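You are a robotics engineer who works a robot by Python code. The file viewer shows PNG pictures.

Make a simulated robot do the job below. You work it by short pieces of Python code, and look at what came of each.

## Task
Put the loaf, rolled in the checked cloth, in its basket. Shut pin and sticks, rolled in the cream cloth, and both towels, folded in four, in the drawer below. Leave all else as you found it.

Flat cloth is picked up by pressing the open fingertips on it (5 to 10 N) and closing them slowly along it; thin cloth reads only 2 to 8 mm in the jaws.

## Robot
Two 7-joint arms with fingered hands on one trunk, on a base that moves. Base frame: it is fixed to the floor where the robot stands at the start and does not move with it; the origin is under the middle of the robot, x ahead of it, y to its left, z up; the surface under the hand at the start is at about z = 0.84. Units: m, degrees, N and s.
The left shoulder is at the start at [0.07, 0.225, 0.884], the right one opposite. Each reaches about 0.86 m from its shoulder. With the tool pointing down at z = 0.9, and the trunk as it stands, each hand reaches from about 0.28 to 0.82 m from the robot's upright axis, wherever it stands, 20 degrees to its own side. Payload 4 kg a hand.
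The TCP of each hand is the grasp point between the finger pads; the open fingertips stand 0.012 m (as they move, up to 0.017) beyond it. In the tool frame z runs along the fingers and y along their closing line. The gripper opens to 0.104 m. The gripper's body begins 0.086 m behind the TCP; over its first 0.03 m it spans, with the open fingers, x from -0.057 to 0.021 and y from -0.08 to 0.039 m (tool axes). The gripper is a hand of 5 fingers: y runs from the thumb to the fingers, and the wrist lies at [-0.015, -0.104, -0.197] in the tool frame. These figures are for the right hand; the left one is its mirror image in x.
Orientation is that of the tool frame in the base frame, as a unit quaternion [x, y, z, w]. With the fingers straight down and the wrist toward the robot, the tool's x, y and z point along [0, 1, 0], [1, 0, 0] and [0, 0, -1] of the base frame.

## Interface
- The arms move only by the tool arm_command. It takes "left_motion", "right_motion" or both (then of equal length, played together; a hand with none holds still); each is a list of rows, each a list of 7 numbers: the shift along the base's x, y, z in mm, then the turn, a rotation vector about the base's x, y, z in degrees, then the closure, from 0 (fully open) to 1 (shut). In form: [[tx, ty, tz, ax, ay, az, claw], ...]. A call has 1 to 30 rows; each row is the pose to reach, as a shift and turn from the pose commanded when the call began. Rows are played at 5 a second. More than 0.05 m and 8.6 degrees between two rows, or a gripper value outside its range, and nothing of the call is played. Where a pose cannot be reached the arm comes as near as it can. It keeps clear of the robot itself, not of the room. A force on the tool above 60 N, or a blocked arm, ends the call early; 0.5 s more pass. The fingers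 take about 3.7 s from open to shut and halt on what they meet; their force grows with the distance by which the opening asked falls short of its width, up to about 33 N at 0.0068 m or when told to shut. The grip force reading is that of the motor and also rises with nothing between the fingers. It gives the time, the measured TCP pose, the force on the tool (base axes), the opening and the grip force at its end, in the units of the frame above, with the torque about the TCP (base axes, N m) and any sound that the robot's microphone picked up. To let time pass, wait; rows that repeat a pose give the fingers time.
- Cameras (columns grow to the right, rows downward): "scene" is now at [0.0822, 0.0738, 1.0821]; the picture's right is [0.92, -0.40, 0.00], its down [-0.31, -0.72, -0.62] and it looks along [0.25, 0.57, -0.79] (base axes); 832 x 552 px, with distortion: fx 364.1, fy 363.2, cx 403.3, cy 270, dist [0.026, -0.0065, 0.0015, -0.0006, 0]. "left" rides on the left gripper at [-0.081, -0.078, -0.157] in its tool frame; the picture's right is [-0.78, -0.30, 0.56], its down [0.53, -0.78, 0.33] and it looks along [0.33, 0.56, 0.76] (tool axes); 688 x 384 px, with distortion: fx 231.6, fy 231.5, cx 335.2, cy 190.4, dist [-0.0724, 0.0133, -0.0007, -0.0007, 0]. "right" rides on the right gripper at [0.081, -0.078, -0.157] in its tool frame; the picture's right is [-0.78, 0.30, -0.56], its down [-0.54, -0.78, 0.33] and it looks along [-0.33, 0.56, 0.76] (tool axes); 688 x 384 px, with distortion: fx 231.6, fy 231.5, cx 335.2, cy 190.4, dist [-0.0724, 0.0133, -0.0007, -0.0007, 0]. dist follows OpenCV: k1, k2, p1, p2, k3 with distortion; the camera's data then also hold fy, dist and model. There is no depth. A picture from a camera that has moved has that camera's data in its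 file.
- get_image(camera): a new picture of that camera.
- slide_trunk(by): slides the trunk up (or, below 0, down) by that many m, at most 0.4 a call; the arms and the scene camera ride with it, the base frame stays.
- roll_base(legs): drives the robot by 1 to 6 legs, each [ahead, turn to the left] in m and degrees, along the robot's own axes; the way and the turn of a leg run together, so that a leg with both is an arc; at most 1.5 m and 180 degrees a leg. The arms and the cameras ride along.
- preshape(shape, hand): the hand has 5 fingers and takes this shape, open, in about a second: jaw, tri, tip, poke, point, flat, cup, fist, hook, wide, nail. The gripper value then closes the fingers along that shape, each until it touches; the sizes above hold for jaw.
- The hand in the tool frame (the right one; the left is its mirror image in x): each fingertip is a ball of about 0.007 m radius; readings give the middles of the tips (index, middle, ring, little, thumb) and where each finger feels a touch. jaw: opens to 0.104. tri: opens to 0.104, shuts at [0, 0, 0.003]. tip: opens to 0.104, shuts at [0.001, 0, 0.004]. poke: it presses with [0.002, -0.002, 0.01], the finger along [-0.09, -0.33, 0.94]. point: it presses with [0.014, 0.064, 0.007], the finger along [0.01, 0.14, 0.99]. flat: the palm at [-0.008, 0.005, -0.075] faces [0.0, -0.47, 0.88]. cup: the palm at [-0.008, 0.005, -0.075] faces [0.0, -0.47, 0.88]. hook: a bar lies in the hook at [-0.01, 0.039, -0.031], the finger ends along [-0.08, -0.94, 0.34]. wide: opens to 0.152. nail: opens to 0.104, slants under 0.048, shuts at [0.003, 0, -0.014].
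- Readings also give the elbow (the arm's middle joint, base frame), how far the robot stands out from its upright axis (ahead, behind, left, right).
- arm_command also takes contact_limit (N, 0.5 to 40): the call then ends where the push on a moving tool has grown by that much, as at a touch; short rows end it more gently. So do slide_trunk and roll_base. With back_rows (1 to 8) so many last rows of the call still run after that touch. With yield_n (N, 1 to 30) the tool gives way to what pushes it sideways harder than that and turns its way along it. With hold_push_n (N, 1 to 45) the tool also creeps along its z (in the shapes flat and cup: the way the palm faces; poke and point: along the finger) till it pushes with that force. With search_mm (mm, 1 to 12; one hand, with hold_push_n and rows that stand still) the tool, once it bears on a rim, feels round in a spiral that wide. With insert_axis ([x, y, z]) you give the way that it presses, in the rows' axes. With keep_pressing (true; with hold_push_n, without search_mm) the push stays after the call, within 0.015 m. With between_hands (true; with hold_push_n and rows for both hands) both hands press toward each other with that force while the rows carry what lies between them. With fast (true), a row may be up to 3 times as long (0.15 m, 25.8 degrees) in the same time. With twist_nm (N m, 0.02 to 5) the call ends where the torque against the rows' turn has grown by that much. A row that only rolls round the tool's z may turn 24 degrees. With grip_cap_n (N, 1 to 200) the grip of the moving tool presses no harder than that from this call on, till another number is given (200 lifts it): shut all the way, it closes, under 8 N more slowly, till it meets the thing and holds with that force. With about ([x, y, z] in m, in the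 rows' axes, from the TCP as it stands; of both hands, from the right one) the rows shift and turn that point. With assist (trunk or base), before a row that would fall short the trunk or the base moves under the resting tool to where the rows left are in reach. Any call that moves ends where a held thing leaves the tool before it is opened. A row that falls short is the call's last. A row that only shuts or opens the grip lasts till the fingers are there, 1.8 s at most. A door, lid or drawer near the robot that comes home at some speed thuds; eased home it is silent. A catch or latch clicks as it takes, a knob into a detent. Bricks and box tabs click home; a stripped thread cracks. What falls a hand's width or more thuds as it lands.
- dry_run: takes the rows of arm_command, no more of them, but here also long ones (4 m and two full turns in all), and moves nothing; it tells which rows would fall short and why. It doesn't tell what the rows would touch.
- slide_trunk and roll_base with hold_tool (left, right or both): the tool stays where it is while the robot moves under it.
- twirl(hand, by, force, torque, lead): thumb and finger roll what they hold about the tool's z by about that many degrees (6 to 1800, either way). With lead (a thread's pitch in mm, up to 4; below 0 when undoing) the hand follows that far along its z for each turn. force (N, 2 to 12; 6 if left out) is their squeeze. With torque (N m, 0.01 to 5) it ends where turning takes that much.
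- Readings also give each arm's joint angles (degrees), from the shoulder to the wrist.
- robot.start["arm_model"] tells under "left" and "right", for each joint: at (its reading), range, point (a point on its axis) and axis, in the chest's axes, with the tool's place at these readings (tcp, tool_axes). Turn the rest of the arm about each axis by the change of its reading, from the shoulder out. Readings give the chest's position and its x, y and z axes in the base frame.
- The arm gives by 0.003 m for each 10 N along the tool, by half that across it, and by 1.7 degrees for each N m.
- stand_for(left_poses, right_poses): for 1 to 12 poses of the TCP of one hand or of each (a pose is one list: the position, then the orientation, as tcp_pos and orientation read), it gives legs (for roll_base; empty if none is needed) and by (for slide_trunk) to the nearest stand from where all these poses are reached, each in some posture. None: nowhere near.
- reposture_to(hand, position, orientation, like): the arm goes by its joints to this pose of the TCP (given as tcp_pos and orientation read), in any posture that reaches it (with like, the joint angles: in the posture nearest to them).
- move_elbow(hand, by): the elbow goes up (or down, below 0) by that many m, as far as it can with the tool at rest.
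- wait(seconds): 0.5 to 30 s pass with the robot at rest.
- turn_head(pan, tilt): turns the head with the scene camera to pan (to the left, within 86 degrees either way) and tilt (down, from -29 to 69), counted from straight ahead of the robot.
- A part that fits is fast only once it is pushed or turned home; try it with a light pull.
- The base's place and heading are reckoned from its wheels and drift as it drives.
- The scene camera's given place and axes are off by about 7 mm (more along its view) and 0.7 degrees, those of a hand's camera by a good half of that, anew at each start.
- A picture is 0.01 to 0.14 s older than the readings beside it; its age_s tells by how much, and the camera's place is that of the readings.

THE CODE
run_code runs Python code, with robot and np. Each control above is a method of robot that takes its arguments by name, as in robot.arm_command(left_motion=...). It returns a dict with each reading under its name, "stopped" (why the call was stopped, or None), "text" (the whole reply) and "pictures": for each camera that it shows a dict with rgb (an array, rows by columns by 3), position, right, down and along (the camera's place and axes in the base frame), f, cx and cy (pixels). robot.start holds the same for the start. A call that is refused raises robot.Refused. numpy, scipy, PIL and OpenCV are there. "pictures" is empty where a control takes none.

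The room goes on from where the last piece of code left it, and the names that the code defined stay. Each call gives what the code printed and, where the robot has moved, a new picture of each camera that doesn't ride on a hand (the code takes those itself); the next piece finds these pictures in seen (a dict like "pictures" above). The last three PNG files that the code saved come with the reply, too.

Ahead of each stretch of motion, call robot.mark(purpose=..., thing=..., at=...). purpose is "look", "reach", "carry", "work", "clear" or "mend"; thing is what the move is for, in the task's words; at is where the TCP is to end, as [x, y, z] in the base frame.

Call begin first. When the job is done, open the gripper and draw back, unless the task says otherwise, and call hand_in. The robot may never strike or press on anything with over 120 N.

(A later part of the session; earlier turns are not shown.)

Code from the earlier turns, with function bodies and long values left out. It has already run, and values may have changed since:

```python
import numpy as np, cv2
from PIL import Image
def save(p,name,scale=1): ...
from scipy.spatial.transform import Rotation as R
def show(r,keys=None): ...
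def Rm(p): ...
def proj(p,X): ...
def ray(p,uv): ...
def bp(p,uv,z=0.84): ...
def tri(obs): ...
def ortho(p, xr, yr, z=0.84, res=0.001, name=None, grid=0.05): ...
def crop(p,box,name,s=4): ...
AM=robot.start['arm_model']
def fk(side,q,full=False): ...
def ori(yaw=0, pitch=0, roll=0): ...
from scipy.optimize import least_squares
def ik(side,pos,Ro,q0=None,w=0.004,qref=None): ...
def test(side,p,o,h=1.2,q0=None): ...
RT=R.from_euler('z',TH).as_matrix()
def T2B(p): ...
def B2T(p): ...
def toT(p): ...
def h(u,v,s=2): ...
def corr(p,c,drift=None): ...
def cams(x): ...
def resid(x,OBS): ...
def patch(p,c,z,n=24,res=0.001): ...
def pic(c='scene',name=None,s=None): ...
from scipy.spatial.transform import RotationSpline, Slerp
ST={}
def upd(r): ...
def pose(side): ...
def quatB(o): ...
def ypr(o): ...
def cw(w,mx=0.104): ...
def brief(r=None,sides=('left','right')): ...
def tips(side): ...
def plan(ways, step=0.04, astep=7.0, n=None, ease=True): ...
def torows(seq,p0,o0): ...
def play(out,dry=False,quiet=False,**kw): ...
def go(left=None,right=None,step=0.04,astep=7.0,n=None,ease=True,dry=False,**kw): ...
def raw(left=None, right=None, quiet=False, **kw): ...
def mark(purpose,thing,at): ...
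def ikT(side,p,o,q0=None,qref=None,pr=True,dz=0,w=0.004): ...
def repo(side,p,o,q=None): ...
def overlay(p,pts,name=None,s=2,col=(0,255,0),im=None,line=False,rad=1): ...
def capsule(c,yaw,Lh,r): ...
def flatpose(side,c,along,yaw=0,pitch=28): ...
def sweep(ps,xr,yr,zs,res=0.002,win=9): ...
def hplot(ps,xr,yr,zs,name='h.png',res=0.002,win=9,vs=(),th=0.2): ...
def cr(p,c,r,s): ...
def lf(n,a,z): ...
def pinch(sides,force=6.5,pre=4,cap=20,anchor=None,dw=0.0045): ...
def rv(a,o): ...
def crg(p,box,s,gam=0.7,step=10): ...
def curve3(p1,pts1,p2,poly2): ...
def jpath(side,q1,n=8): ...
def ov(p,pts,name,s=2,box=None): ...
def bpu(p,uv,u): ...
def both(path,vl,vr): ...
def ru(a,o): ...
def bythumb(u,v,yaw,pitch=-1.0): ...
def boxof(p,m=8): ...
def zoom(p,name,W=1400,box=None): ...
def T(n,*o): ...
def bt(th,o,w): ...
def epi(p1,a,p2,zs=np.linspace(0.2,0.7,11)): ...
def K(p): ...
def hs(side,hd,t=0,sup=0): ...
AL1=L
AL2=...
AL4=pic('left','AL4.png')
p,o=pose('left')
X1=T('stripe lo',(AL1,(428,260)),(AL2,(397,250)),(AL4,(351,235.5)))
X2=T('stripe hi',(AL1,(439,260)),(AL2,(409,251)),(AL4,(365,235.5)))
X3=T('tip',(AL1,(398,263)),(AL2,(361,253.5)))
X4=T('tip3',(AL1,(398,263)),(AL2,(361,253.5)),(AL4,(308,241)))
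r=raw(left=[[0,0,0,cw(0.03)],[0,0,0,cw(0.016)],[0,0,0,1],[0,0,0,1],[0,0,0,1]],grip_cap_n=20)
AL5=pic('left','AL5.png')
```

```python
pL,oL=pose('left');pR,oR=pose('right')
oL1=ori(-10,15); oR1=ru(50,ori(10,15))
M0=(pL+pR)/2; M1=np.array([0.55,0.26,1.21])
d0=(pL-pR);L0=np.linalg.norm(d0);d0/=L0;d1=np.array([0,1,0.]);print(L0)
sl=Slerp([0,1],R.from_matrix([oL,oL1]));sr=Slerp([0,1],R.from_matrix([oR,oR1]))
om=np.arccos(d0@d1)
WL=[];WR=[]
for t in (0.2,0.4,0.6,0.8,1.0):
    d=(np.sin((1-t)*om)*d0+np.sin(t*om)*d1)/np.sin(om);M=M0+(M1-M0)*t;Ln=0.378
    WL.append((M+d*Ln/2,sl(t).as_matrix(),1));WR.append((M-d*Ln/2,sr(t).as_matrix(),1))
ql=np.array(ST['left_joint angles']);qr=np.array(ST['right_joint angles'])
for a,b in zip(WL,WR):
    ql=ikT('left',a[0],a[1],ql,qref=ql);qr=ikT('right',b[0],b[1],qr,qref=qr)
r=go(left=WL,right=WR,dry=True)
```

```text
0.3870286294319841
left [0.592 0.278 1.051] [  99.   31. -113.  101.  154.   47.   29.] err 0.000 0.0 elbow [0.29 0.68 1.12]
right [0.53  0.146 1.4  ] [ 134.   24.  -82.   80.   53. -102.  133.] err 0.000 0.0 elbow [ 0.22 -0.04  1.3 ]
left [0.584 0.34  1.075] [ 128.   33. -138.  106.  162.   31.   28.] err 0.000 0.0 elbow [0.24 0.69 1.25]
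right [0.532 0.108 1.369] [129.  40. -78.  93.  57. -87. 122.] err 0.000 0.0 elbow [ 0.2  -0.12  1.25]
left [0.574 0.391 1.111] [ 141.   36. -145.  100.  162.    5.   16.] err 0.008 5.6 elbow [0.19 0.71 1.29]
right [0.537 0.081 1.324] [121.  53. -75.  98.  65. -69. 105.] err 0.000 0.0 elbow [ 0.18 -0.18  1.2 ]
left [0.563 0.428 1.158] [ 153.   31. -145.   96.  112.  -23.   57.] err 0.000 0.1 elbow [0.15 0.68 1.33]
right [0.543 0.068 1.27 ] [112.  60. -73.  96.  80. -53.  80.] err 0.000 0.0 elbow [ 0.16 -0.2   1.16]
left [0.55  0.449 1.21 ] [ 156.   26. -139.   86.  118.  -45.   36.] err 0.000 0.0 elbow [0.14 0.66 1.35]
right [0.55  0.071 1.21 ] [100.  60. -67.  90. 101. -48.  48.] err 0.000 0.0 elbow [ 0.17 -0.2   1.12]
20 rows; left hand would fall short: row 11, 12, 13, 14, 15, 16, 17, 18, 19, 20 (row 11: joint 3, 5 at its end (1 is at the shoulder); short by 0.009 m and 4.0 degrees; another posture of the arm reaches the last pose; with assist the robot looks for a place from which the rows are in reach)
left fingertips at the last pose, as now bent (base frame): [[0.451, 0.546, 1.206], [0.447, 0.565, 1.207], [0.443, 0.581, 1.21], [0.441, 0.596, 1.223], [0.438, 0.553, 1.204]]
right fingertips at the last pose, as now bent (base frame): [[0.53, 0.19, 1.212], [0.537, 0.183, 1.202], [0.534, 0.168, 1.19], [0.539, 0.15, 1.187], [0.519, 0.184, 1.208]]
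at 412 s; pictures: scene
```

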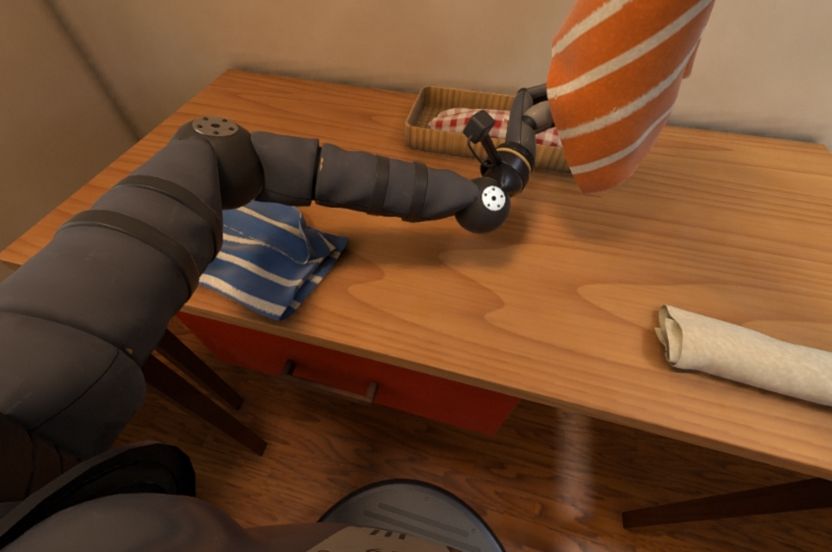

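```python
print([j['range'] for j in robot.start['arm_model']['left']['joints']] if 'joints' in robot.start['arm_model']['left'] else robot.start['arm_model']['left'].keys())
ql0=np.array(ST['left_joint angles'])
for o in (ori(-10,15),ori(-20,30),ori(-10,45)):
    q=ikT('left',np.array([0.55,0.449,1.18]),o,np.array([90,40,-70,90,80,-60,50.]),qref=np.array([82,30,-90,90,100,-60,44.]))
    jpath('left',q)
```

```text
dict_keys(['at', 'range', 'point', 'axis', 'slides', 'tcp', 'tool_axes'])
left [0.55  0.449 1.18 ] [119.  39. -84.  90.  77. -76.  44.] err 0.000 0.0 elbow [0.24 0.72 1.21]
   [0.598 0.21  1.039] [-152. -180.  -68.] el [0.32 0.6  1.04]
   [0.579 0.181 1.083] [-136.  150.  -71.] el [0.32 0.61 1.06]
   [0.556 0.165 1.108] [-103.  106.  -72.] el [0.32 0.63 1.09]
   [0.537 0.166 1.118] [-72.  66. -66.] el [0.31 0.64 1.11]
   [0.529 0.186 1.117] [-55.  43. -54.] el [0.3  0.66 1.14]
   [0.533 0.226 1.117] [-43.  29. -40.] el [0.29 0.68 1.16]
   [0.544 0.286 1.124] [-33.  21. -26.] el [0.27 0.69 1.18]
   [0.553 0.362 1.145] [-23.  17. -12.] el [0.25 0.7  1.2 ]
   [0.55  0.449 1.18 ] [-10.  15.  -0.] el [0.24 0.72 1.21]
left [0.55  0.449 1.18 ] [110.  49. -77. 102.  68. -61.  42.] err 0.000 0.0 elbow [0.22 0.76 1.17]
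   [0.598 0.21  1.039] [-152. -180.  -68.] el [0.32 0.6  1.04]
   [0.576 0.191 1.085] [-136.  151.  -70.] el [0.32 0.62 1.06]
   [0.549 0.182 1.116] [-109.  113.  -69.] el [0.31 0.64 1.08]
   [0.527 0.186 1.129] [-84.  80. -63.] el [0.3  0.66 1.1 ]
   [0.514 0.204 1.132] [-67.  57. -52.] el [0.29 0.68 1.11]
   [0.515 0.24  1.131] [-55.  44. -39.] el [0.28 0.7  1.13]
   [0.527 0.293 1.135] [-44.  35. -25.] el [0.26 0.72 1.14]
   [0.543 0.364 1.151] [-33.  31. -12.] el [0.24 0.74 1.16]
   [0.55  0.449 1.18 ] [-20.  30.  -0.] el [0.22 0.76 1.17]
left [0.55  0.449 1.18 ] [101.  50. -72. 115.  38. -65.  63.] err 0.000 0.0 elbow [0.23 0.76 1.13]
   [0.598 0.21  1.039] [-152. -180.  -68.] el [0.32 0.6  1.04]
   [0.557 0.182 1.085] [-140.  152.  -69.] el [0.32 0.62 1.05]
   [0.513 0.167 1.109] [-117.  115.  -68.] el [0.31 0.64 1.06]
   [0.479 0.169 1.111] [-89.  78. -63.] el [0.3  0.67 1.08]
   [0.466 0.187 1.101] [-70.  54. -51.] el [0.29 0.69 1.09]
   [0.476 0.224 1.091] [-56.  41. -37.] el [0.28 0.71 1.1 ]
   [0.505 0.282 1.097] [-43.  36. -22.] el [0.26 0.73 1.11]
   [0.535 0.358 1.127] [-28.  38.  -8.] el [0.24 0.75 1.12]
   [0.55  0.449 1.18 ] [-10.  45.   0.] el [0.23 0.76 1.13]
at 412 s; pictures: none, as the robot has not moved
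```

```python
def wristpath(side,P,q0,q1,S):
    A=np.array(ST['chest axes']);c=np.array(ST['chest position']);out=[]
    for p,s in zip(P,S):
        qq=q0+(q1-q0)*s;pc=A@(T2B(p)-c)
        f=lambda x: np.r_[fk(side,np.r_[x,qq[4:]])[0]-pc,0.01*np.radians(x-qq[:4])]
        x=least_squares(f,qq[:4],x_scale=30).x;q=np.r_[x,qq[4:]];pp,Rc,pts,_=fk(side,q,True)
        o=RT.T@A.T@Rc;print(np.round(p,3),np.round(q),np.round(ypr(o)),'z',np.round(o[:,2],2),'-x',np.round(-o[:,0],2),'el',np.round(B2T(A.T@pts[3]+c),2));out.append((p,o,1))
    return out
oL1=ori(-15,20); oR1=ru(50,ori(10,15));M1=np.array([0.55,0.26,1.19])
sr=Slerp([0,1],R.from_matrix([oR,oR1]))
ts=np.linspace(0,1,11)[1:];PL=[];WR=[]
for t in ts:
    d=(np.sin((1-t)*om)*d0+np.sin(t*om)*d1)/np.sin(om);M=M0+(M1-M0)*t;Ln=0.378-0.02*np.sin(np.pi*t)
    PL.append(M+d*Ln/2);WR.append((M-d*Ln/2,sr(t).as_matrix(),1))
q1=ikT('left',PL[-1],oL1,np.array([90,40,-70,90,80,-60,50.]),qref=np.array([82,30,-90,90,100,-60,44.]))
WL=wristpath('left',PL,ql0,q1,ts)
r=go(left=WL,right=WR,dry=True)
```

```text
left [0.55  0.449 1.19 ] [117.  42. -81.  93.  76. -71.  41.] err 0.000 0.0 elbow [0.23 0.73 1.2 ]
[0.594 0.243 1.046] [  84.   26. -102.   92.  135.   47.   44.] [-141.  162.  -73.] z [ 0.33 -0.9   0.28] -x [-0.18  0.23  0.96] el [0.31 0.65 1.05]
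[0.591 0.276 1.052] [  87.   34. -101.   94.  129.   34.   43.] [-111.  126.  -77.] z [ 0.24 -0.96  0.13] -x [-0.22  0.08  0.97] el [0.29 0.69 1.06]
[0.587 0.306 1.062] [  90.   41. -100.   95.  122.   21.   43.] [-73.  83. -74.] z [ 0.18 -0.98 -0.03] -x [-0.26 -0.08  0.96] el [0.27 0.72 1.08]
[0.583 0.334 1.074] [ 94.  46. -98.  96. 116.   8.  43.] [-51.  58. -66.] z [ 0.15 -0.96 -0.22] -x [-0.32 -0.25  0.91] el [0.25 0.75 1.1 ]
[0.578 0.36  1.088] [ 98.  49. -95.  95. 109.  -5.  42.] [-41.  44. -56.] z [ 0.14 -0.9  -0.4 ] -x [-0.37 -0.43  0.83] el [0.23 0.76 1.11]
[0.573 0.383 1.105] [102.  51. -93.  95. 102. -18.  42.] [-34.  36. -45.] z [ 0.16 -0.8  -0.58] -x [-0.4  -0.59  0.7 ] el [0.22 0.77 1.13]
[0.568 0.404 1.123] [107.  51. -90.  95.  96. -31.  42.] [-29.  30. -33.] z [ 0.2  -0.66 -0.73] -x [-0.41 -0.73  0.55] el [0.22 0.77 1.15]
[0.562 0.423 1.144] [111.  50. -87.  95.  89. -45.  41.] [-25.  25. -22.] z [ 0.25 -0.48 -0.84] -x [-0.39 -0.84  0.37] el [0.22 0.76 1.16]
[0.556 0.438 1.166] [114.  47. -84.  94.  83. -58.  41.] [-20.  22. -10.] z [ 0.3  -0.29 -0.91] -x [-0.34 -0.92  0.18] el [0.22 0.75 1.18]
[0.55  0.449 1.19 ] [117.  42. -81.  93.  76. -71.  41.] [-15.  20.  -0.] z [ 0.33 -0.09 -0.94] -x [-0.26 -0.97  0.  ] el [0.23 0.73 1.2 ]
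21 rows; every row is in reach
left fingertips at the last pose, as now bent (base frame): [[0.45, 0.546, 1.187], [0.448, 0.565, 1.187], [0.446, 0.581, 1.19], [0.444, 0.596, 1.203], [0.439, 0.554, 1.184]]
right fingertips at the last pose, as now bent (base frame): [[0.53, 0.19, 1.192], [0.537, 0.183, 1.182], [0.534, 0.168, 1.17], [0.539, 0.15, 1.167], [0.519, 0.184, 1.188]]
at 412 s; pictures: scene
```

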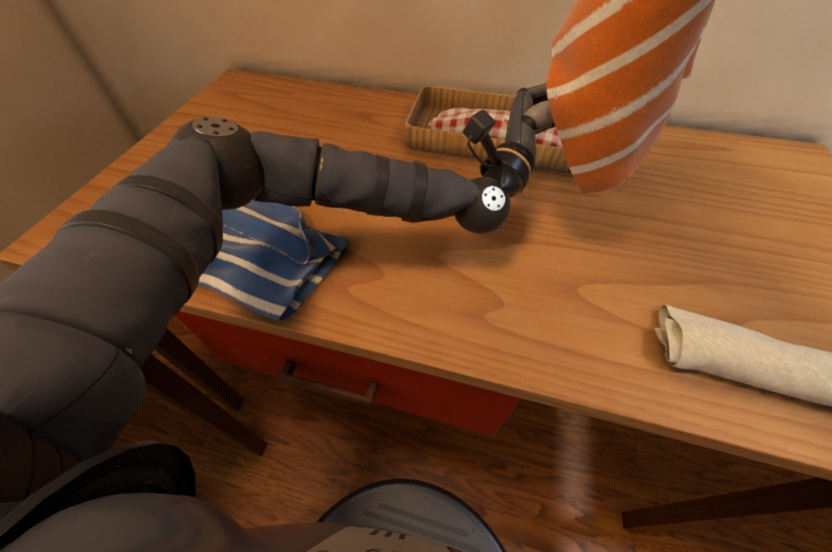

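```python
PL=[];WR=[]
for t in ts:
    d=(np.sin((1-t)*om)*d0+np.sin(t*om)*d1)/np.sin(om);M=M0+(M1-M0)*t+np.array([-0.015,0,0.05])*np.sin(np.pi*t);Ln=0.378-0.02*np.sin(np.pi*t)
    PL.append(M+d*Ln/2);WR.append((M-d*Ln/2,sr(t).as_matrix(),1))
WL=wristpath('left',PL,ql0,q1,ts)
r=go(left=WL,right=WR,dry=True,astep=6)
if 'every row' in r['text']:
    mark('work','orange towel',PL[-1])
    r=go(left=WL,right=WR,astep=6)
    AS6=pic('scene','AS6.png');AL6=pic('left','AL6.png');AR6=pic('right','AR6.png')
```

```text
[0.59  0.243 1.062] [  85.   27. -101.   94.  135.   47.   44.] [-141.  161.  -72.] z [ 0.31 -0.9   0.29] -x [-0.2   0.24  0.95] el [0.3  0.65 1.05]
[0.582 0.276 1.082] [  88.   35. -100.   96.  129.   34.   43.] [-114.  128.  -74.] z [ 0.22 -0.96  0.17] -x [-0.25  0.11  0.96] el [0.28 0.7  1.07]
[0.575 0.306 1.102] [ 92.  42. -97.  98. 122.  21.  43.] [-82.  91. -71.] z [ 0.16 -0.99  0.01] -x [-0.32 -0.04  0.95] el [0.26 0.73 1.09]
[0.569 0.334 1.121] [ 96.  47. -95.  98. 116.   8.  43.] [-61.  67. -64.] z [ 0.14 -0.97 -0.17] -x [-0.39 -0.22  0.9 ] el [0.24 0.75 1.11]
[0.563 0.36  1.138] [101.  51. -93.  98. 109.  -5.  42.] [-48.  52. -54.] z [ 0.15 -0.92 -0.36] -x [-0.44 -0.39  0.81] el [0.23 0.77 1.12]
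[0.559 0.383 1.152] [105.  52. -90.  97. 102. -18.  42.] [-40.  42. -43.] z [ 0.19 -0.82 -0.54] -x [-0.46 -0.56  0.69] el [0.21 0.77 1.14]
[0.556 0.404 1.164] [109.  52. -88.  97.  96. -31.  42.] [-33.  35. -32.] z [ 0.24 -0.68 -0.7 ] -x [-0.46 -0.71  0.53] el [0.21 0.77 1.15]
[0.554 0.423 1.173] [113.  51. -85.  96.  89. -45.  41.] [-27.  29. -21.] z [ 0.29 -0.5  -0.82] -x [-0.42 -0.83  0.36] el [0.21 0.77 1.17]
[0.552 0.438 1.182] [115.  47. -83.  95.  83. -58.  41.] [-21.  24. -10.] z [ 0.32 -0.3  -0.9 ] -x [-0.35 -0.92  0.18] el [0.22 0.75 1.19]
[0.55  0.449 1.19 ] [117.  42. -81.  93.  76. -71.  41.] [-15.  20.  -0.] z [ 0.33 -0.09 -0.94] -x [-0.26 -0.97  0.  ] el [0.23 0.73 1.2 ]
25 rows; every row is in reach
left fingertips at the last pose, as now bent (base frame): [[0.45, 0.546, 1.187], [0.448, 0.565, 1.187], [0.446, 0.581, 1.19], [0.444, 0.596, 1.203], [0.439, 0.554, 1.184]]
right fingertips at the last pose, as now bent (base frame): [[0.53, 0.19, 1.192], [0.537, 0.183, 1.182], [0.534, 0.168, 1.17], [0.539, 0.15, 1.167], [0.519, 0.184, 1.188]]
t 417.6 stopped: None ["left joints allow a turn about the tool's z of: [110.0, -130.0]", "right joints allow a turn about the tool's z of: [120.0, -110.0]"]
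  left [0.55   0.4492 1.1897] ypr [-15.2  19.7   0.2] F [ 0.5  0.4 -0.2] w 0.0 g 19.7 q [ 133.   42. -103.   93.   86.  -59.   43.] el [0.2  0.73 1.25]
  right [0.5501 0.0713 1.1903] ypr [15.2 26.6 49.1] F [ 0.4 -0.1  2. ] w 0.0026 g 20.6 q [ 98.  62. -69.  93. 101. -45.  48.] el [ 0.16 -0.21  1.11]
at 419 s; pictures: scene, AS6.png, AL6.png, AR6.png
```

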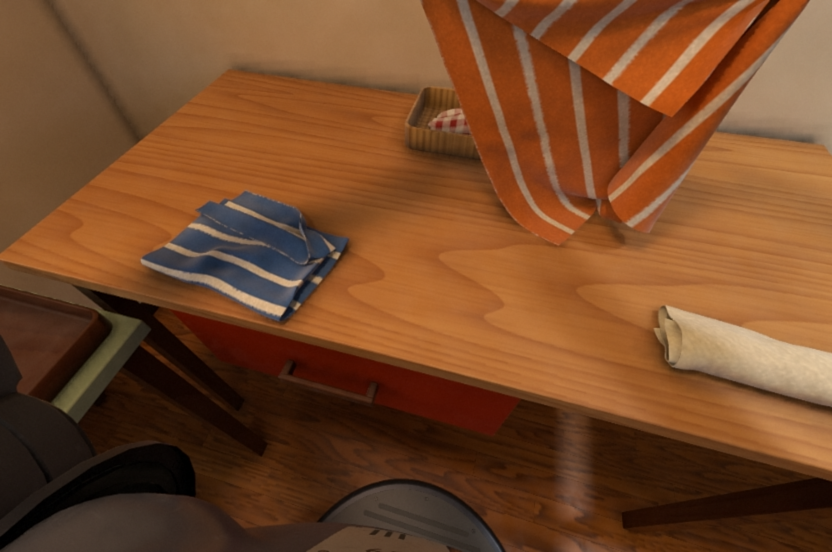

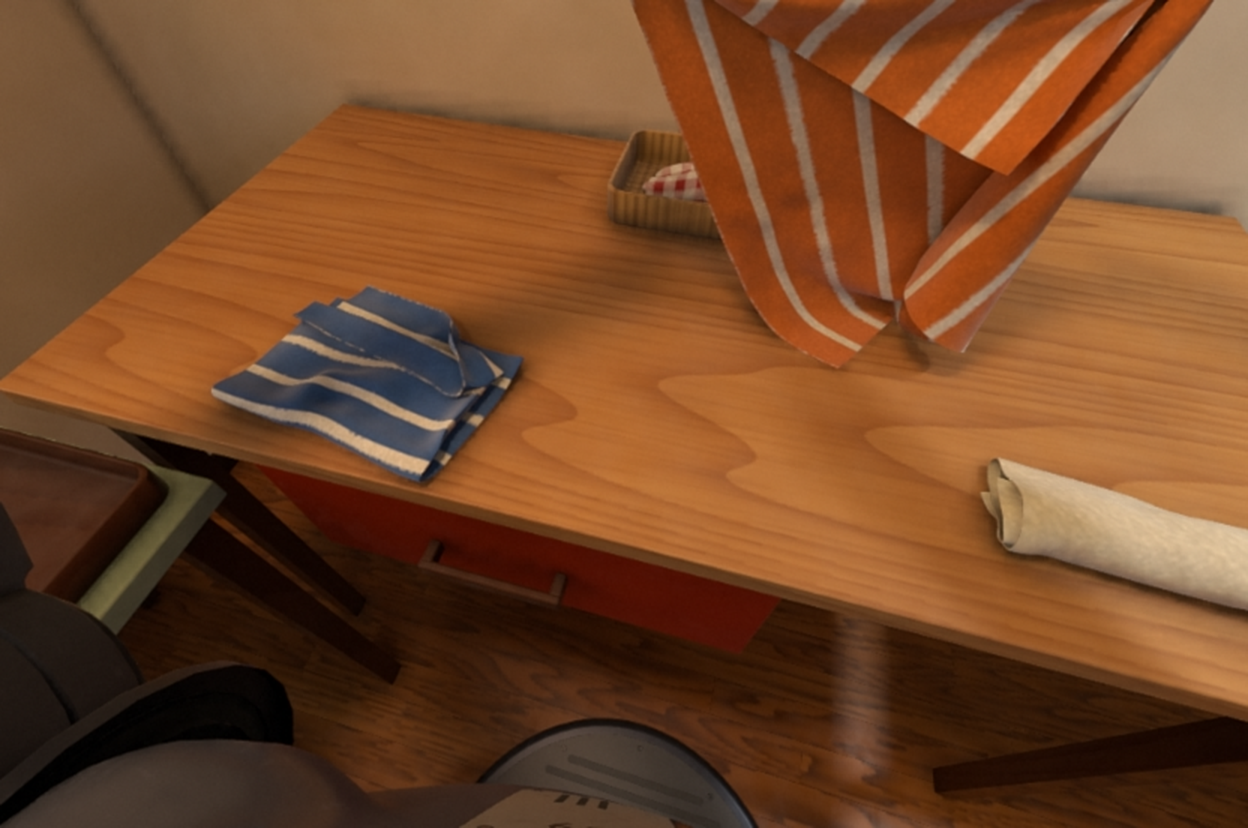

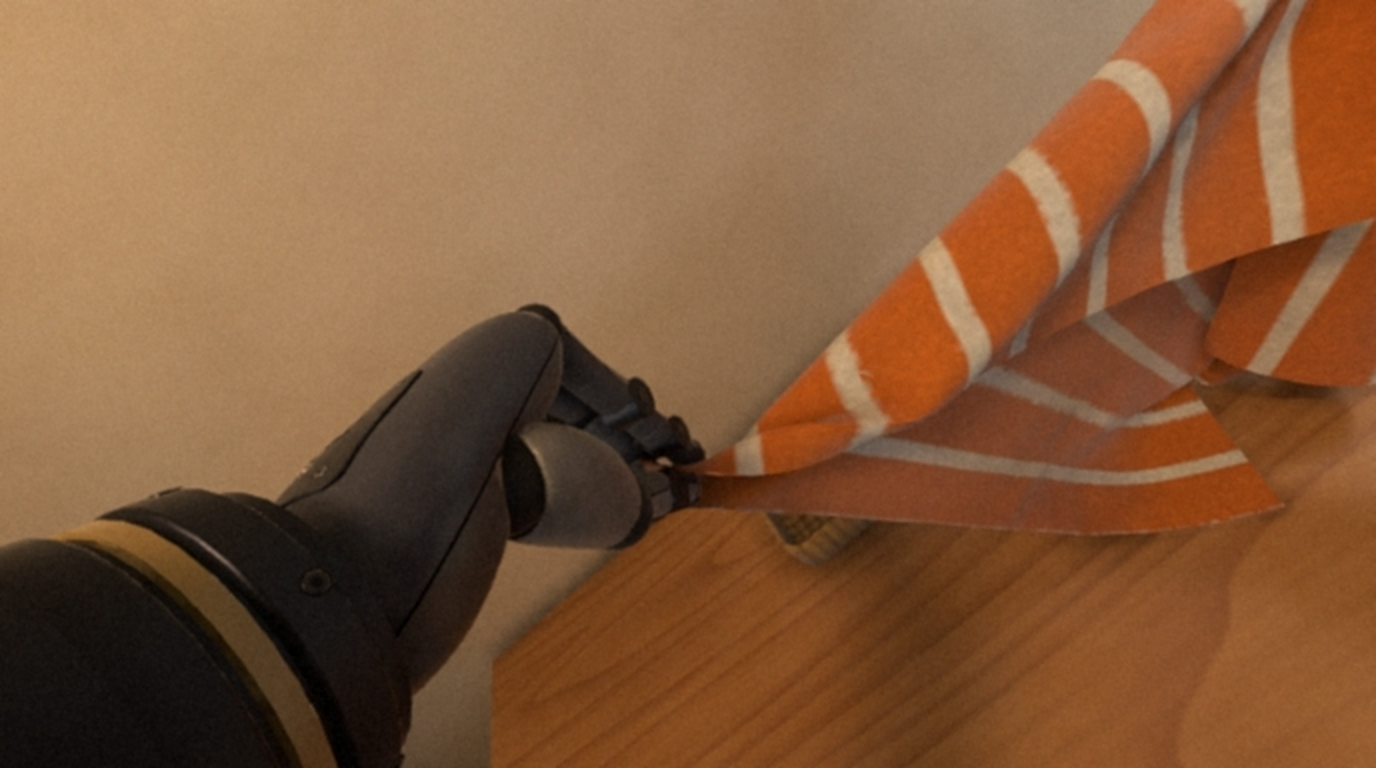

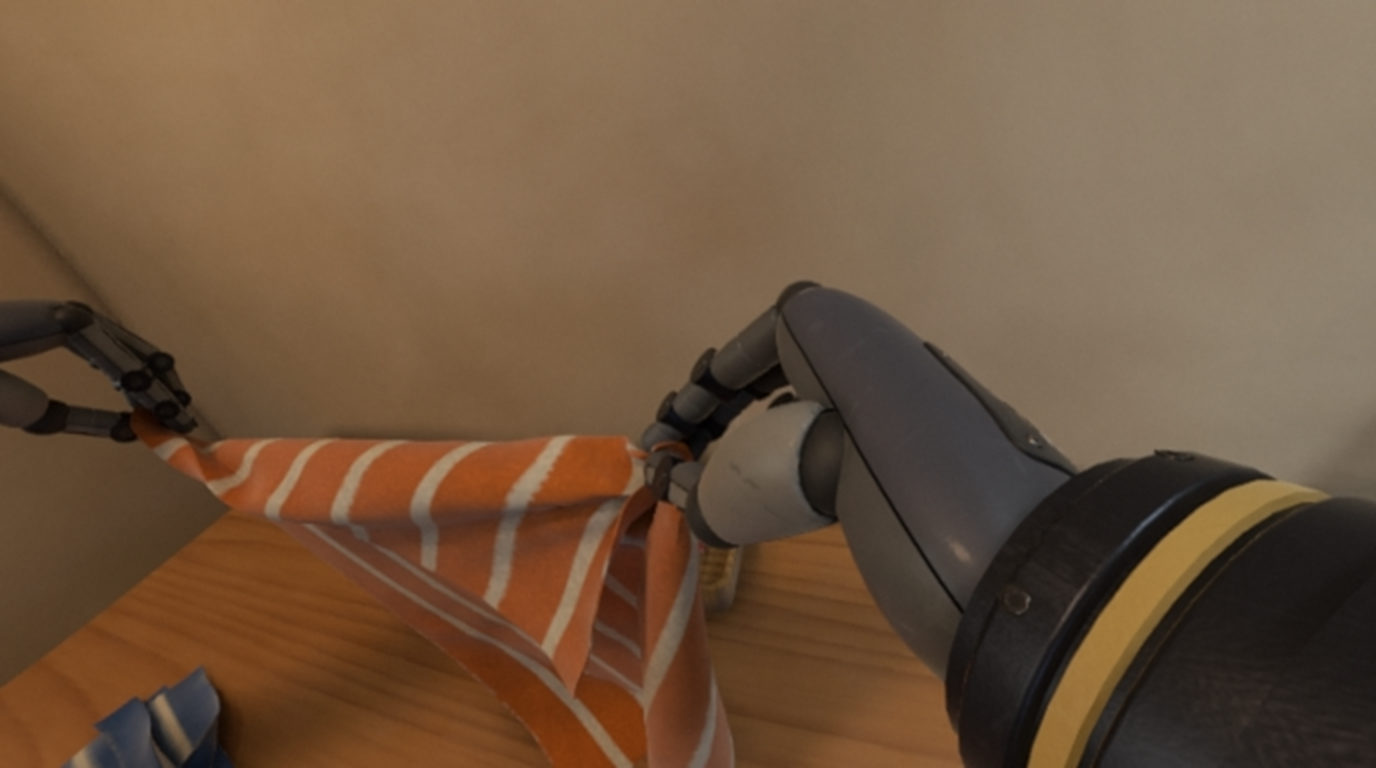

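```python
Pf=T('flap corner',(AS6,h(1007,173,1.5)),(AR6,h(574,695)))
Pb=T('bottom left',(AS6,h(838,367,1.5)),(AL6,h(1283,507)))
print(np.linalg.norm(Pf-pose('left')[0]),np.linalg.norm(Pf-pose('right')[0]),np.linalg.norm(Pb-pose('left')[0]))
print(proj(AL6,Pf)*2)
for z in (0.84,0.86,0.88): print(bp(AS6,h(965,350,1.5),z))
print(bp(AS6,h(930,368,1.5),0.84))
Image.fromarray(crg(AS6,(400,0,832,280),3)).save('a.png')
Image.fromarray(crg(AR6,(50,180,400,384),4)).save('b.png')
```

```text
flap corner [0.5008 0.1356 1.057 ] [0.0003 0.0003]
bottom left [0.483  0.1876 0.8449] [0.0006 0.0006]
0.34407127243162255 0.15603494538204019 0.43793289094847687
[[1401.2008  205.0556]]
[[0.5476 0.0541 0.84  ]]
[[0.5251 0.0664 0.86  ]]
[[0.5025 0.0787 0.88  ]]
[[0.5109 0.0925 0.84  ]]
at 419 s; pictures: a.png, b.png
```

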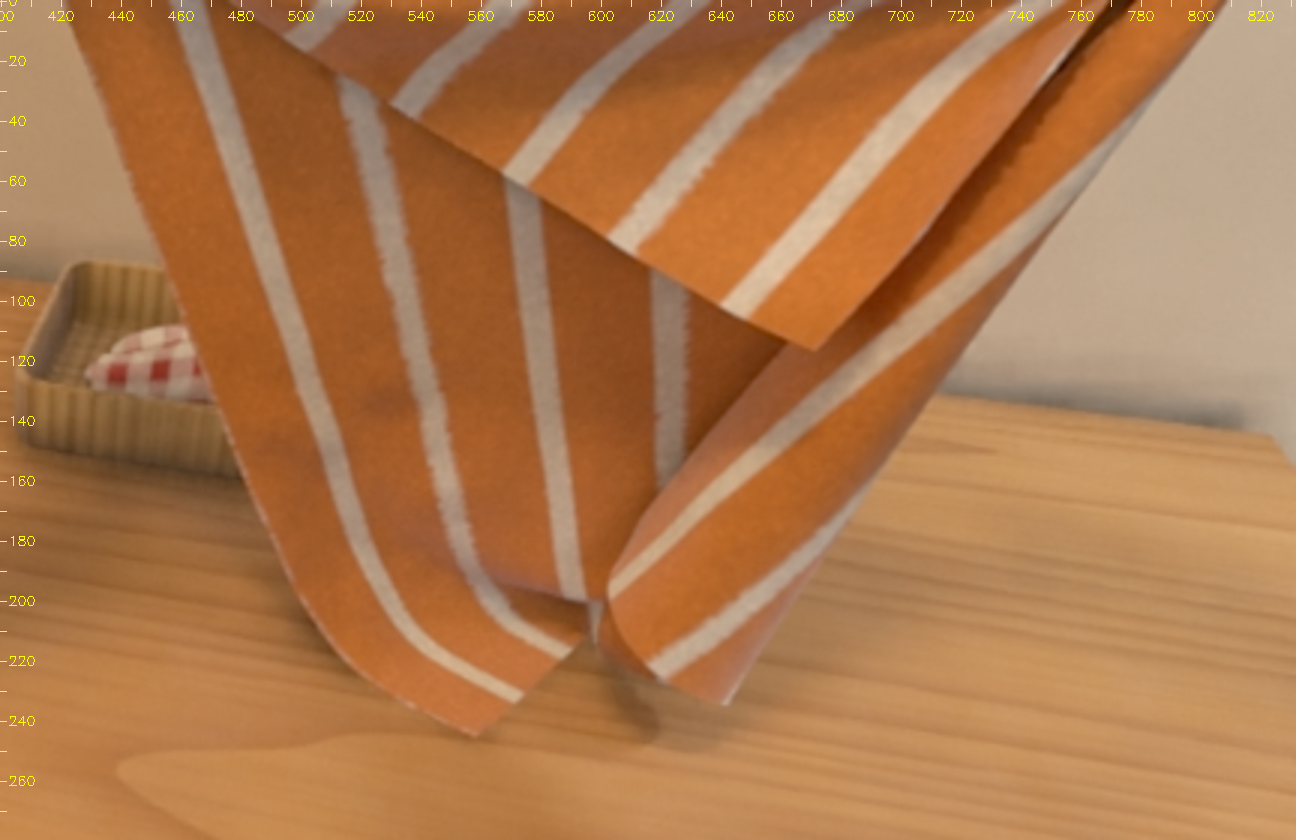

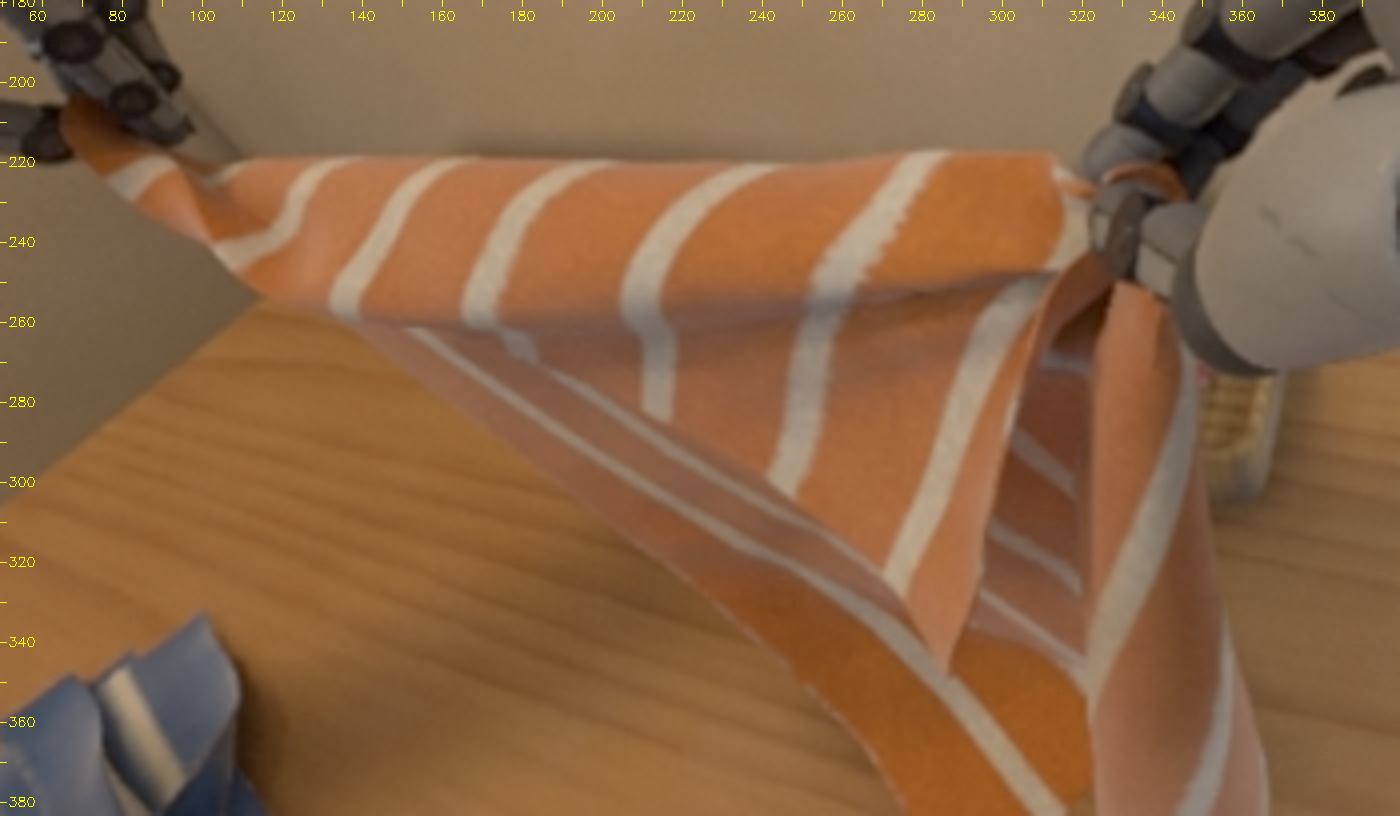

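```python
ql=np.array(ST['left_joint angles']);qr=np.array(ST['right_joint angles'])
print(AM['left']['range'])
for y,p in ((30,45),(45,45),(60,45),(60,30),(45,60)):
    ikT('left',np.array([0.52,0.33,1.45]),ori(y,p),ql,qref=ql)
for hd,t in ((45,20),(45,0),(20,10),(0,10),(60,-10)):
    ikT('right',np.array([0.50,0.24,1.10]),hs('right',hd,t),qr,qref=qr)
```

```text
[[-66.0, 170.0], [-23.0, 147.0], [-147.0, 147.0], [2.0, 144.0], [-164.0, 164.0], [-115.0, 115.0], [-172.0, 172.0]]
left [0.52 0.33 1.45] [ 151.  -10. -112.   41.   73.  -89.   63.] err 0.000 0.0 elbow [0.16 0.45 1.36]
left [0.52 0.33 1.45] [142. -21. -97.  20.  47. -99.  56.] err 0.009 1.9 elbow [0.19 0.39 1.32]
left [0.52 0.33 1.45] [ 138.  -21.  -92.   23.   32. -108.   59.] err 0.035 7.0 elbow [0.2  0.39 1.31]
left [0.52 0.33 1.45] [ 141.  -21.  -92.   16.   46. -110.   60.] err 0.051 10.0 elbow [0.19 0.39 1.32]
left [0.52 0.33 1.45] [ 148.  -18. -121.   39.   61.  -95.   70.] err 0.000 0.0 elbow [0.17 0.41 1.34]
right [0.5  0.24 1.1 ] [ 78.  36. -62. 127.  22. -90. 144.] err 0.000 0.1 elbow [ 0.27 -0.11  1.04]
right [0.5  0.24 1.1 ] [ 49.  28. -45. 130.  -7. -77. 140.] err 0.000 0.1 elbow [ 0.23 -0.07  0.9 ]
right [0.5  0.24 1.1 ] [  89.   25.  -82.  122.    9. -113.  170.] err 0.007 2.1 elbow [ 0.3  -0.05  1.08]
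right [0.5  0.24 1.1 ] [  50.  -10.  -46.  108.  -58. -113.  121.] err 0.000 0.1 elbow [0.25 0.15 0.89]
right [0.5  0.24 1.1 ] [ 91.  50. -98. 127. 162.  55.  19.] err 0.000 0.1 elbow [ 0.22 -0.17  1.08]
at 419 s; pictures: none, as the robot has not moved
```

```python
mark('mend','orange towel',[0.55,0.449,1.31])
r=upd(robot.slide_trunk(by=0.12));brief(r)
AS7=pic('scene','AS7.png')
ql=np.array(ST['left_joint angles']);qr=np.array(ST['right_joint angles'])
oLh=ori(30,50);oRh=hs('right',65,10)
ikT('left',np.array([0.58,0.33,1.48]),oLh,ql,qref=ql);ikT('right',np.array([0.56,0.22,1.135]),oRh,qr,qref=qr)
pL,oL=pose('left');pR,oR=pose('right')
def pairpath(pL1,pR1,oL1,oR1,ts=(0.25,0.5,0.75,1),sl=0.0):
    pL,oL=pose('left');pR,oR=pose('right');M0=(pL+pR)/2;M1=(np.array(pL1)+pR1)/2
    d0=pL-pR;L0=np.linalg.norm(d0);d0=d0/L0;d1=np.array(pL1)-pR1;L1=np.linalg.norm(d1);d1=d1/L1;om=max(np.arccos(np.clip(d0@d1,-1,1)),1e-4)
    a=Slerp([0,1],R.from_matrix([oL,oL1]));b=Slerp([0,1],R.from_matrix([oR,oR1]));WL=[];WR=[]
    for t in ts:
        d=(np.sin((1-t)*om)*d0+np.sin(t*om)*d1)/np.sin(om);M=M0+(M1-M0)*t;Ln=L0+(L1-L0)*t-sl*np.sin(np.pi*t)
        WL.append((M+d*Ln/2,a(t).as_matrix(),1));WR.append((M-d*Ln/2,b(t).as_matrix(),1))
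    return WL,WR
WL,WR=pairpath([0.58,0.33,1.48],np.array([0.56,0.22,1.135]),oLh,oRh)
r=go(left=WL,right=WR,dry=True)
```

```text
t 421.3 stopped: None []
  left [0.5498 0.4491 1.3092] ypr [-15.2  19.7   0.2] F [ 0.3 -0.3  0. ] w 0.0 g 19.9 q [ 133.   42. -104.   93.   87.  -59.   43.] el [0.2  0.73 1.38]
  right [0.5501 0.0707 1.3094] ypr [15.2 26.6 49.1] F [ 0.1 -0.7  0.3] w 0.0026 g 20.0 q [ 99.  62. -70.  93. 101. -45.  48.] el [ 0.16 -0.21  1.24]
left [0.58 0.33 1.48] [ 144.   -5. -116.   58.   63.  -86.   81.] err 0.000 0.0 elbow [0.2  0.48 1.46]
right [0.56  0.22  1.135] [ 40.  34. -32. 113.  28. -44. 108.] err 0.000 0.1 elbow [ 0.19 -0.1   1.  ]
10 rows; every row is in reach
left fingertips at the last pose, as now bent (base frame): [[0.508, 0.443, 1.482], [0.494, 0.455, 1.48], [0.48, 0.464, 1.481], [0.463, 0.469, 1.491], [0.497, 0.442, 1.474]]
right fingertips at the last pose, as now bent (base frame): [[0.51, 0.335, 1.139], [0.513, 0.333, 1.124], [0.503, 0.327, 1.108], [0.501, 0.313, 1.097], [0.497, 0.334, 1.134]]
at 422 s; pictures: scene, AS7.png
```

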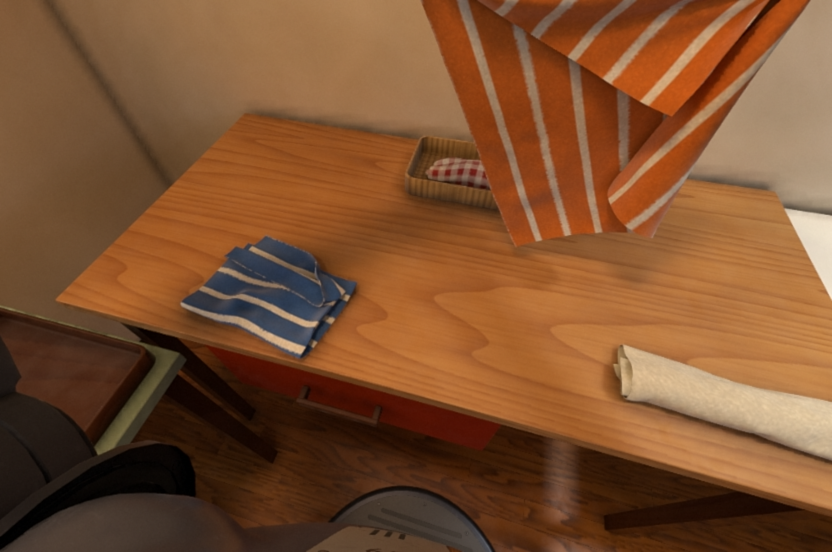

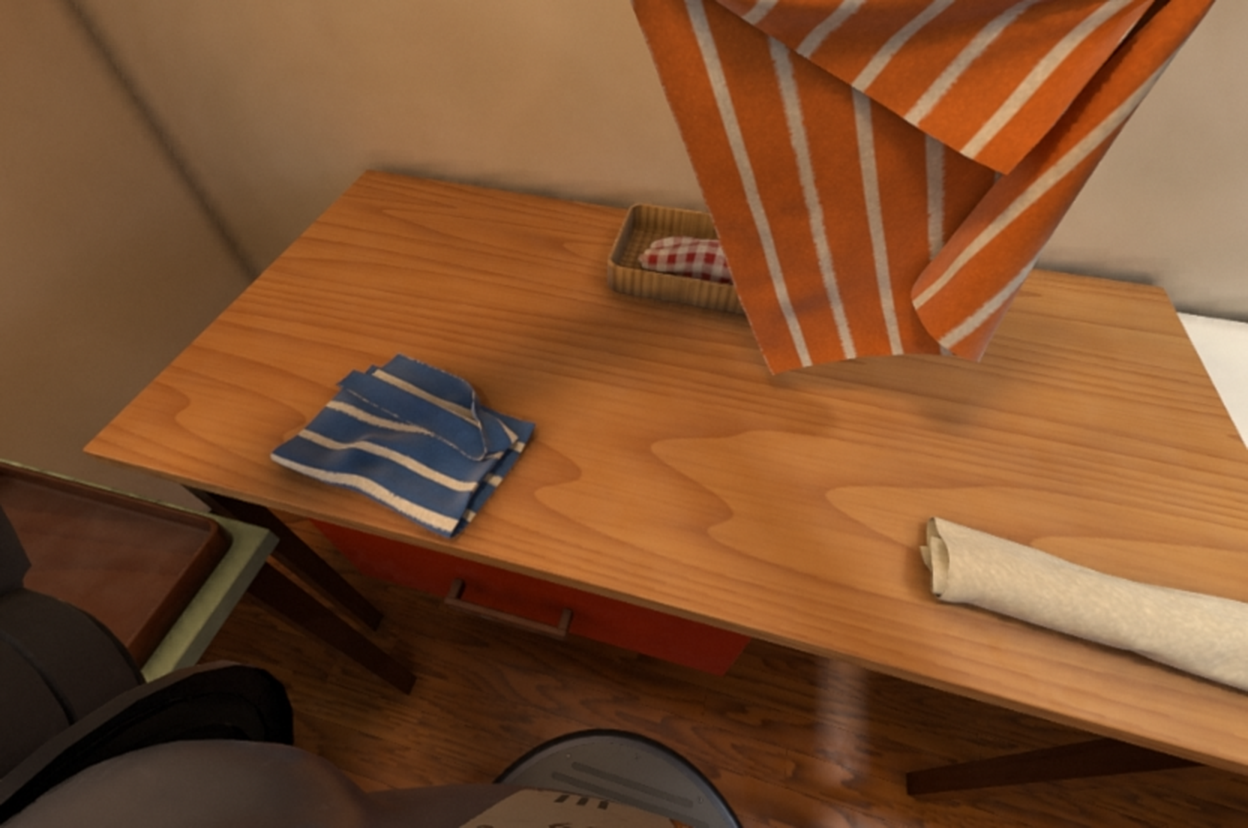

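```python
WL,WR=pairpath([0.58,0.31,1.48],np.array([0.57,0.18,1.14]),oLh,oRh)
r=go(left=WL,right=WR,dry=True)
if 'every row' in r['text']:
    mark('mend','orange towel',[0.58,0.31,1.48])
    r=go(left=WL,right=WR,step=0.025,astep=5)
    AS8=pic('scene','AS8.png');AL8=pic('left','AL8.png');AR8=pic('right','AR8.png')
```

```text
10 rows; every row is in reach
left fingertips at the last pose, as now bent (base frame): [[0.513, 0.423, 1.482], [0.498, 0.435, 1.48], [0.484, 0.444, 1.481], [0.467, 0.45, 1.491], [0.502, 0.423, 1.474]]
right fingertips at the last pose, as now bent (base frame): [[0.528, 0.298, 1.144], [0.531, 0.296, 1.129], [0.521, 0.29, 1.113], [0.519, 0.276, 1.102], [0.515, 0.297, 1.139]]
t 426.0 stopped: None ["left joints allow a turn about the tool's z of: [100.0, -10.0]", "right joints allow a turn about the tool's z of: [160.0, -360.0]"]
  left [0.5791 0.3097 1.4812] ypr [30.  50.5 -0.2] F [-0.6 -1.2  0.4] w 0.0 g 19.4 q [ 140.   -7. -109.   54.   56.  -89.   78.] el [0.22 0.46 1.45]
  right [0.569  0.1802 1.1415] ypr [-25.5  -0.9  79.9] F [-0.  -2.5  3.8] w 0.0026 g 19.8 q [ 59.  52. -58. 110.  26. -30. 132.] el [ 0.18 -0.18  1.1 ]
at 428 s; pictures: scene, AS8.png, AL8.png, AR8.png
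```

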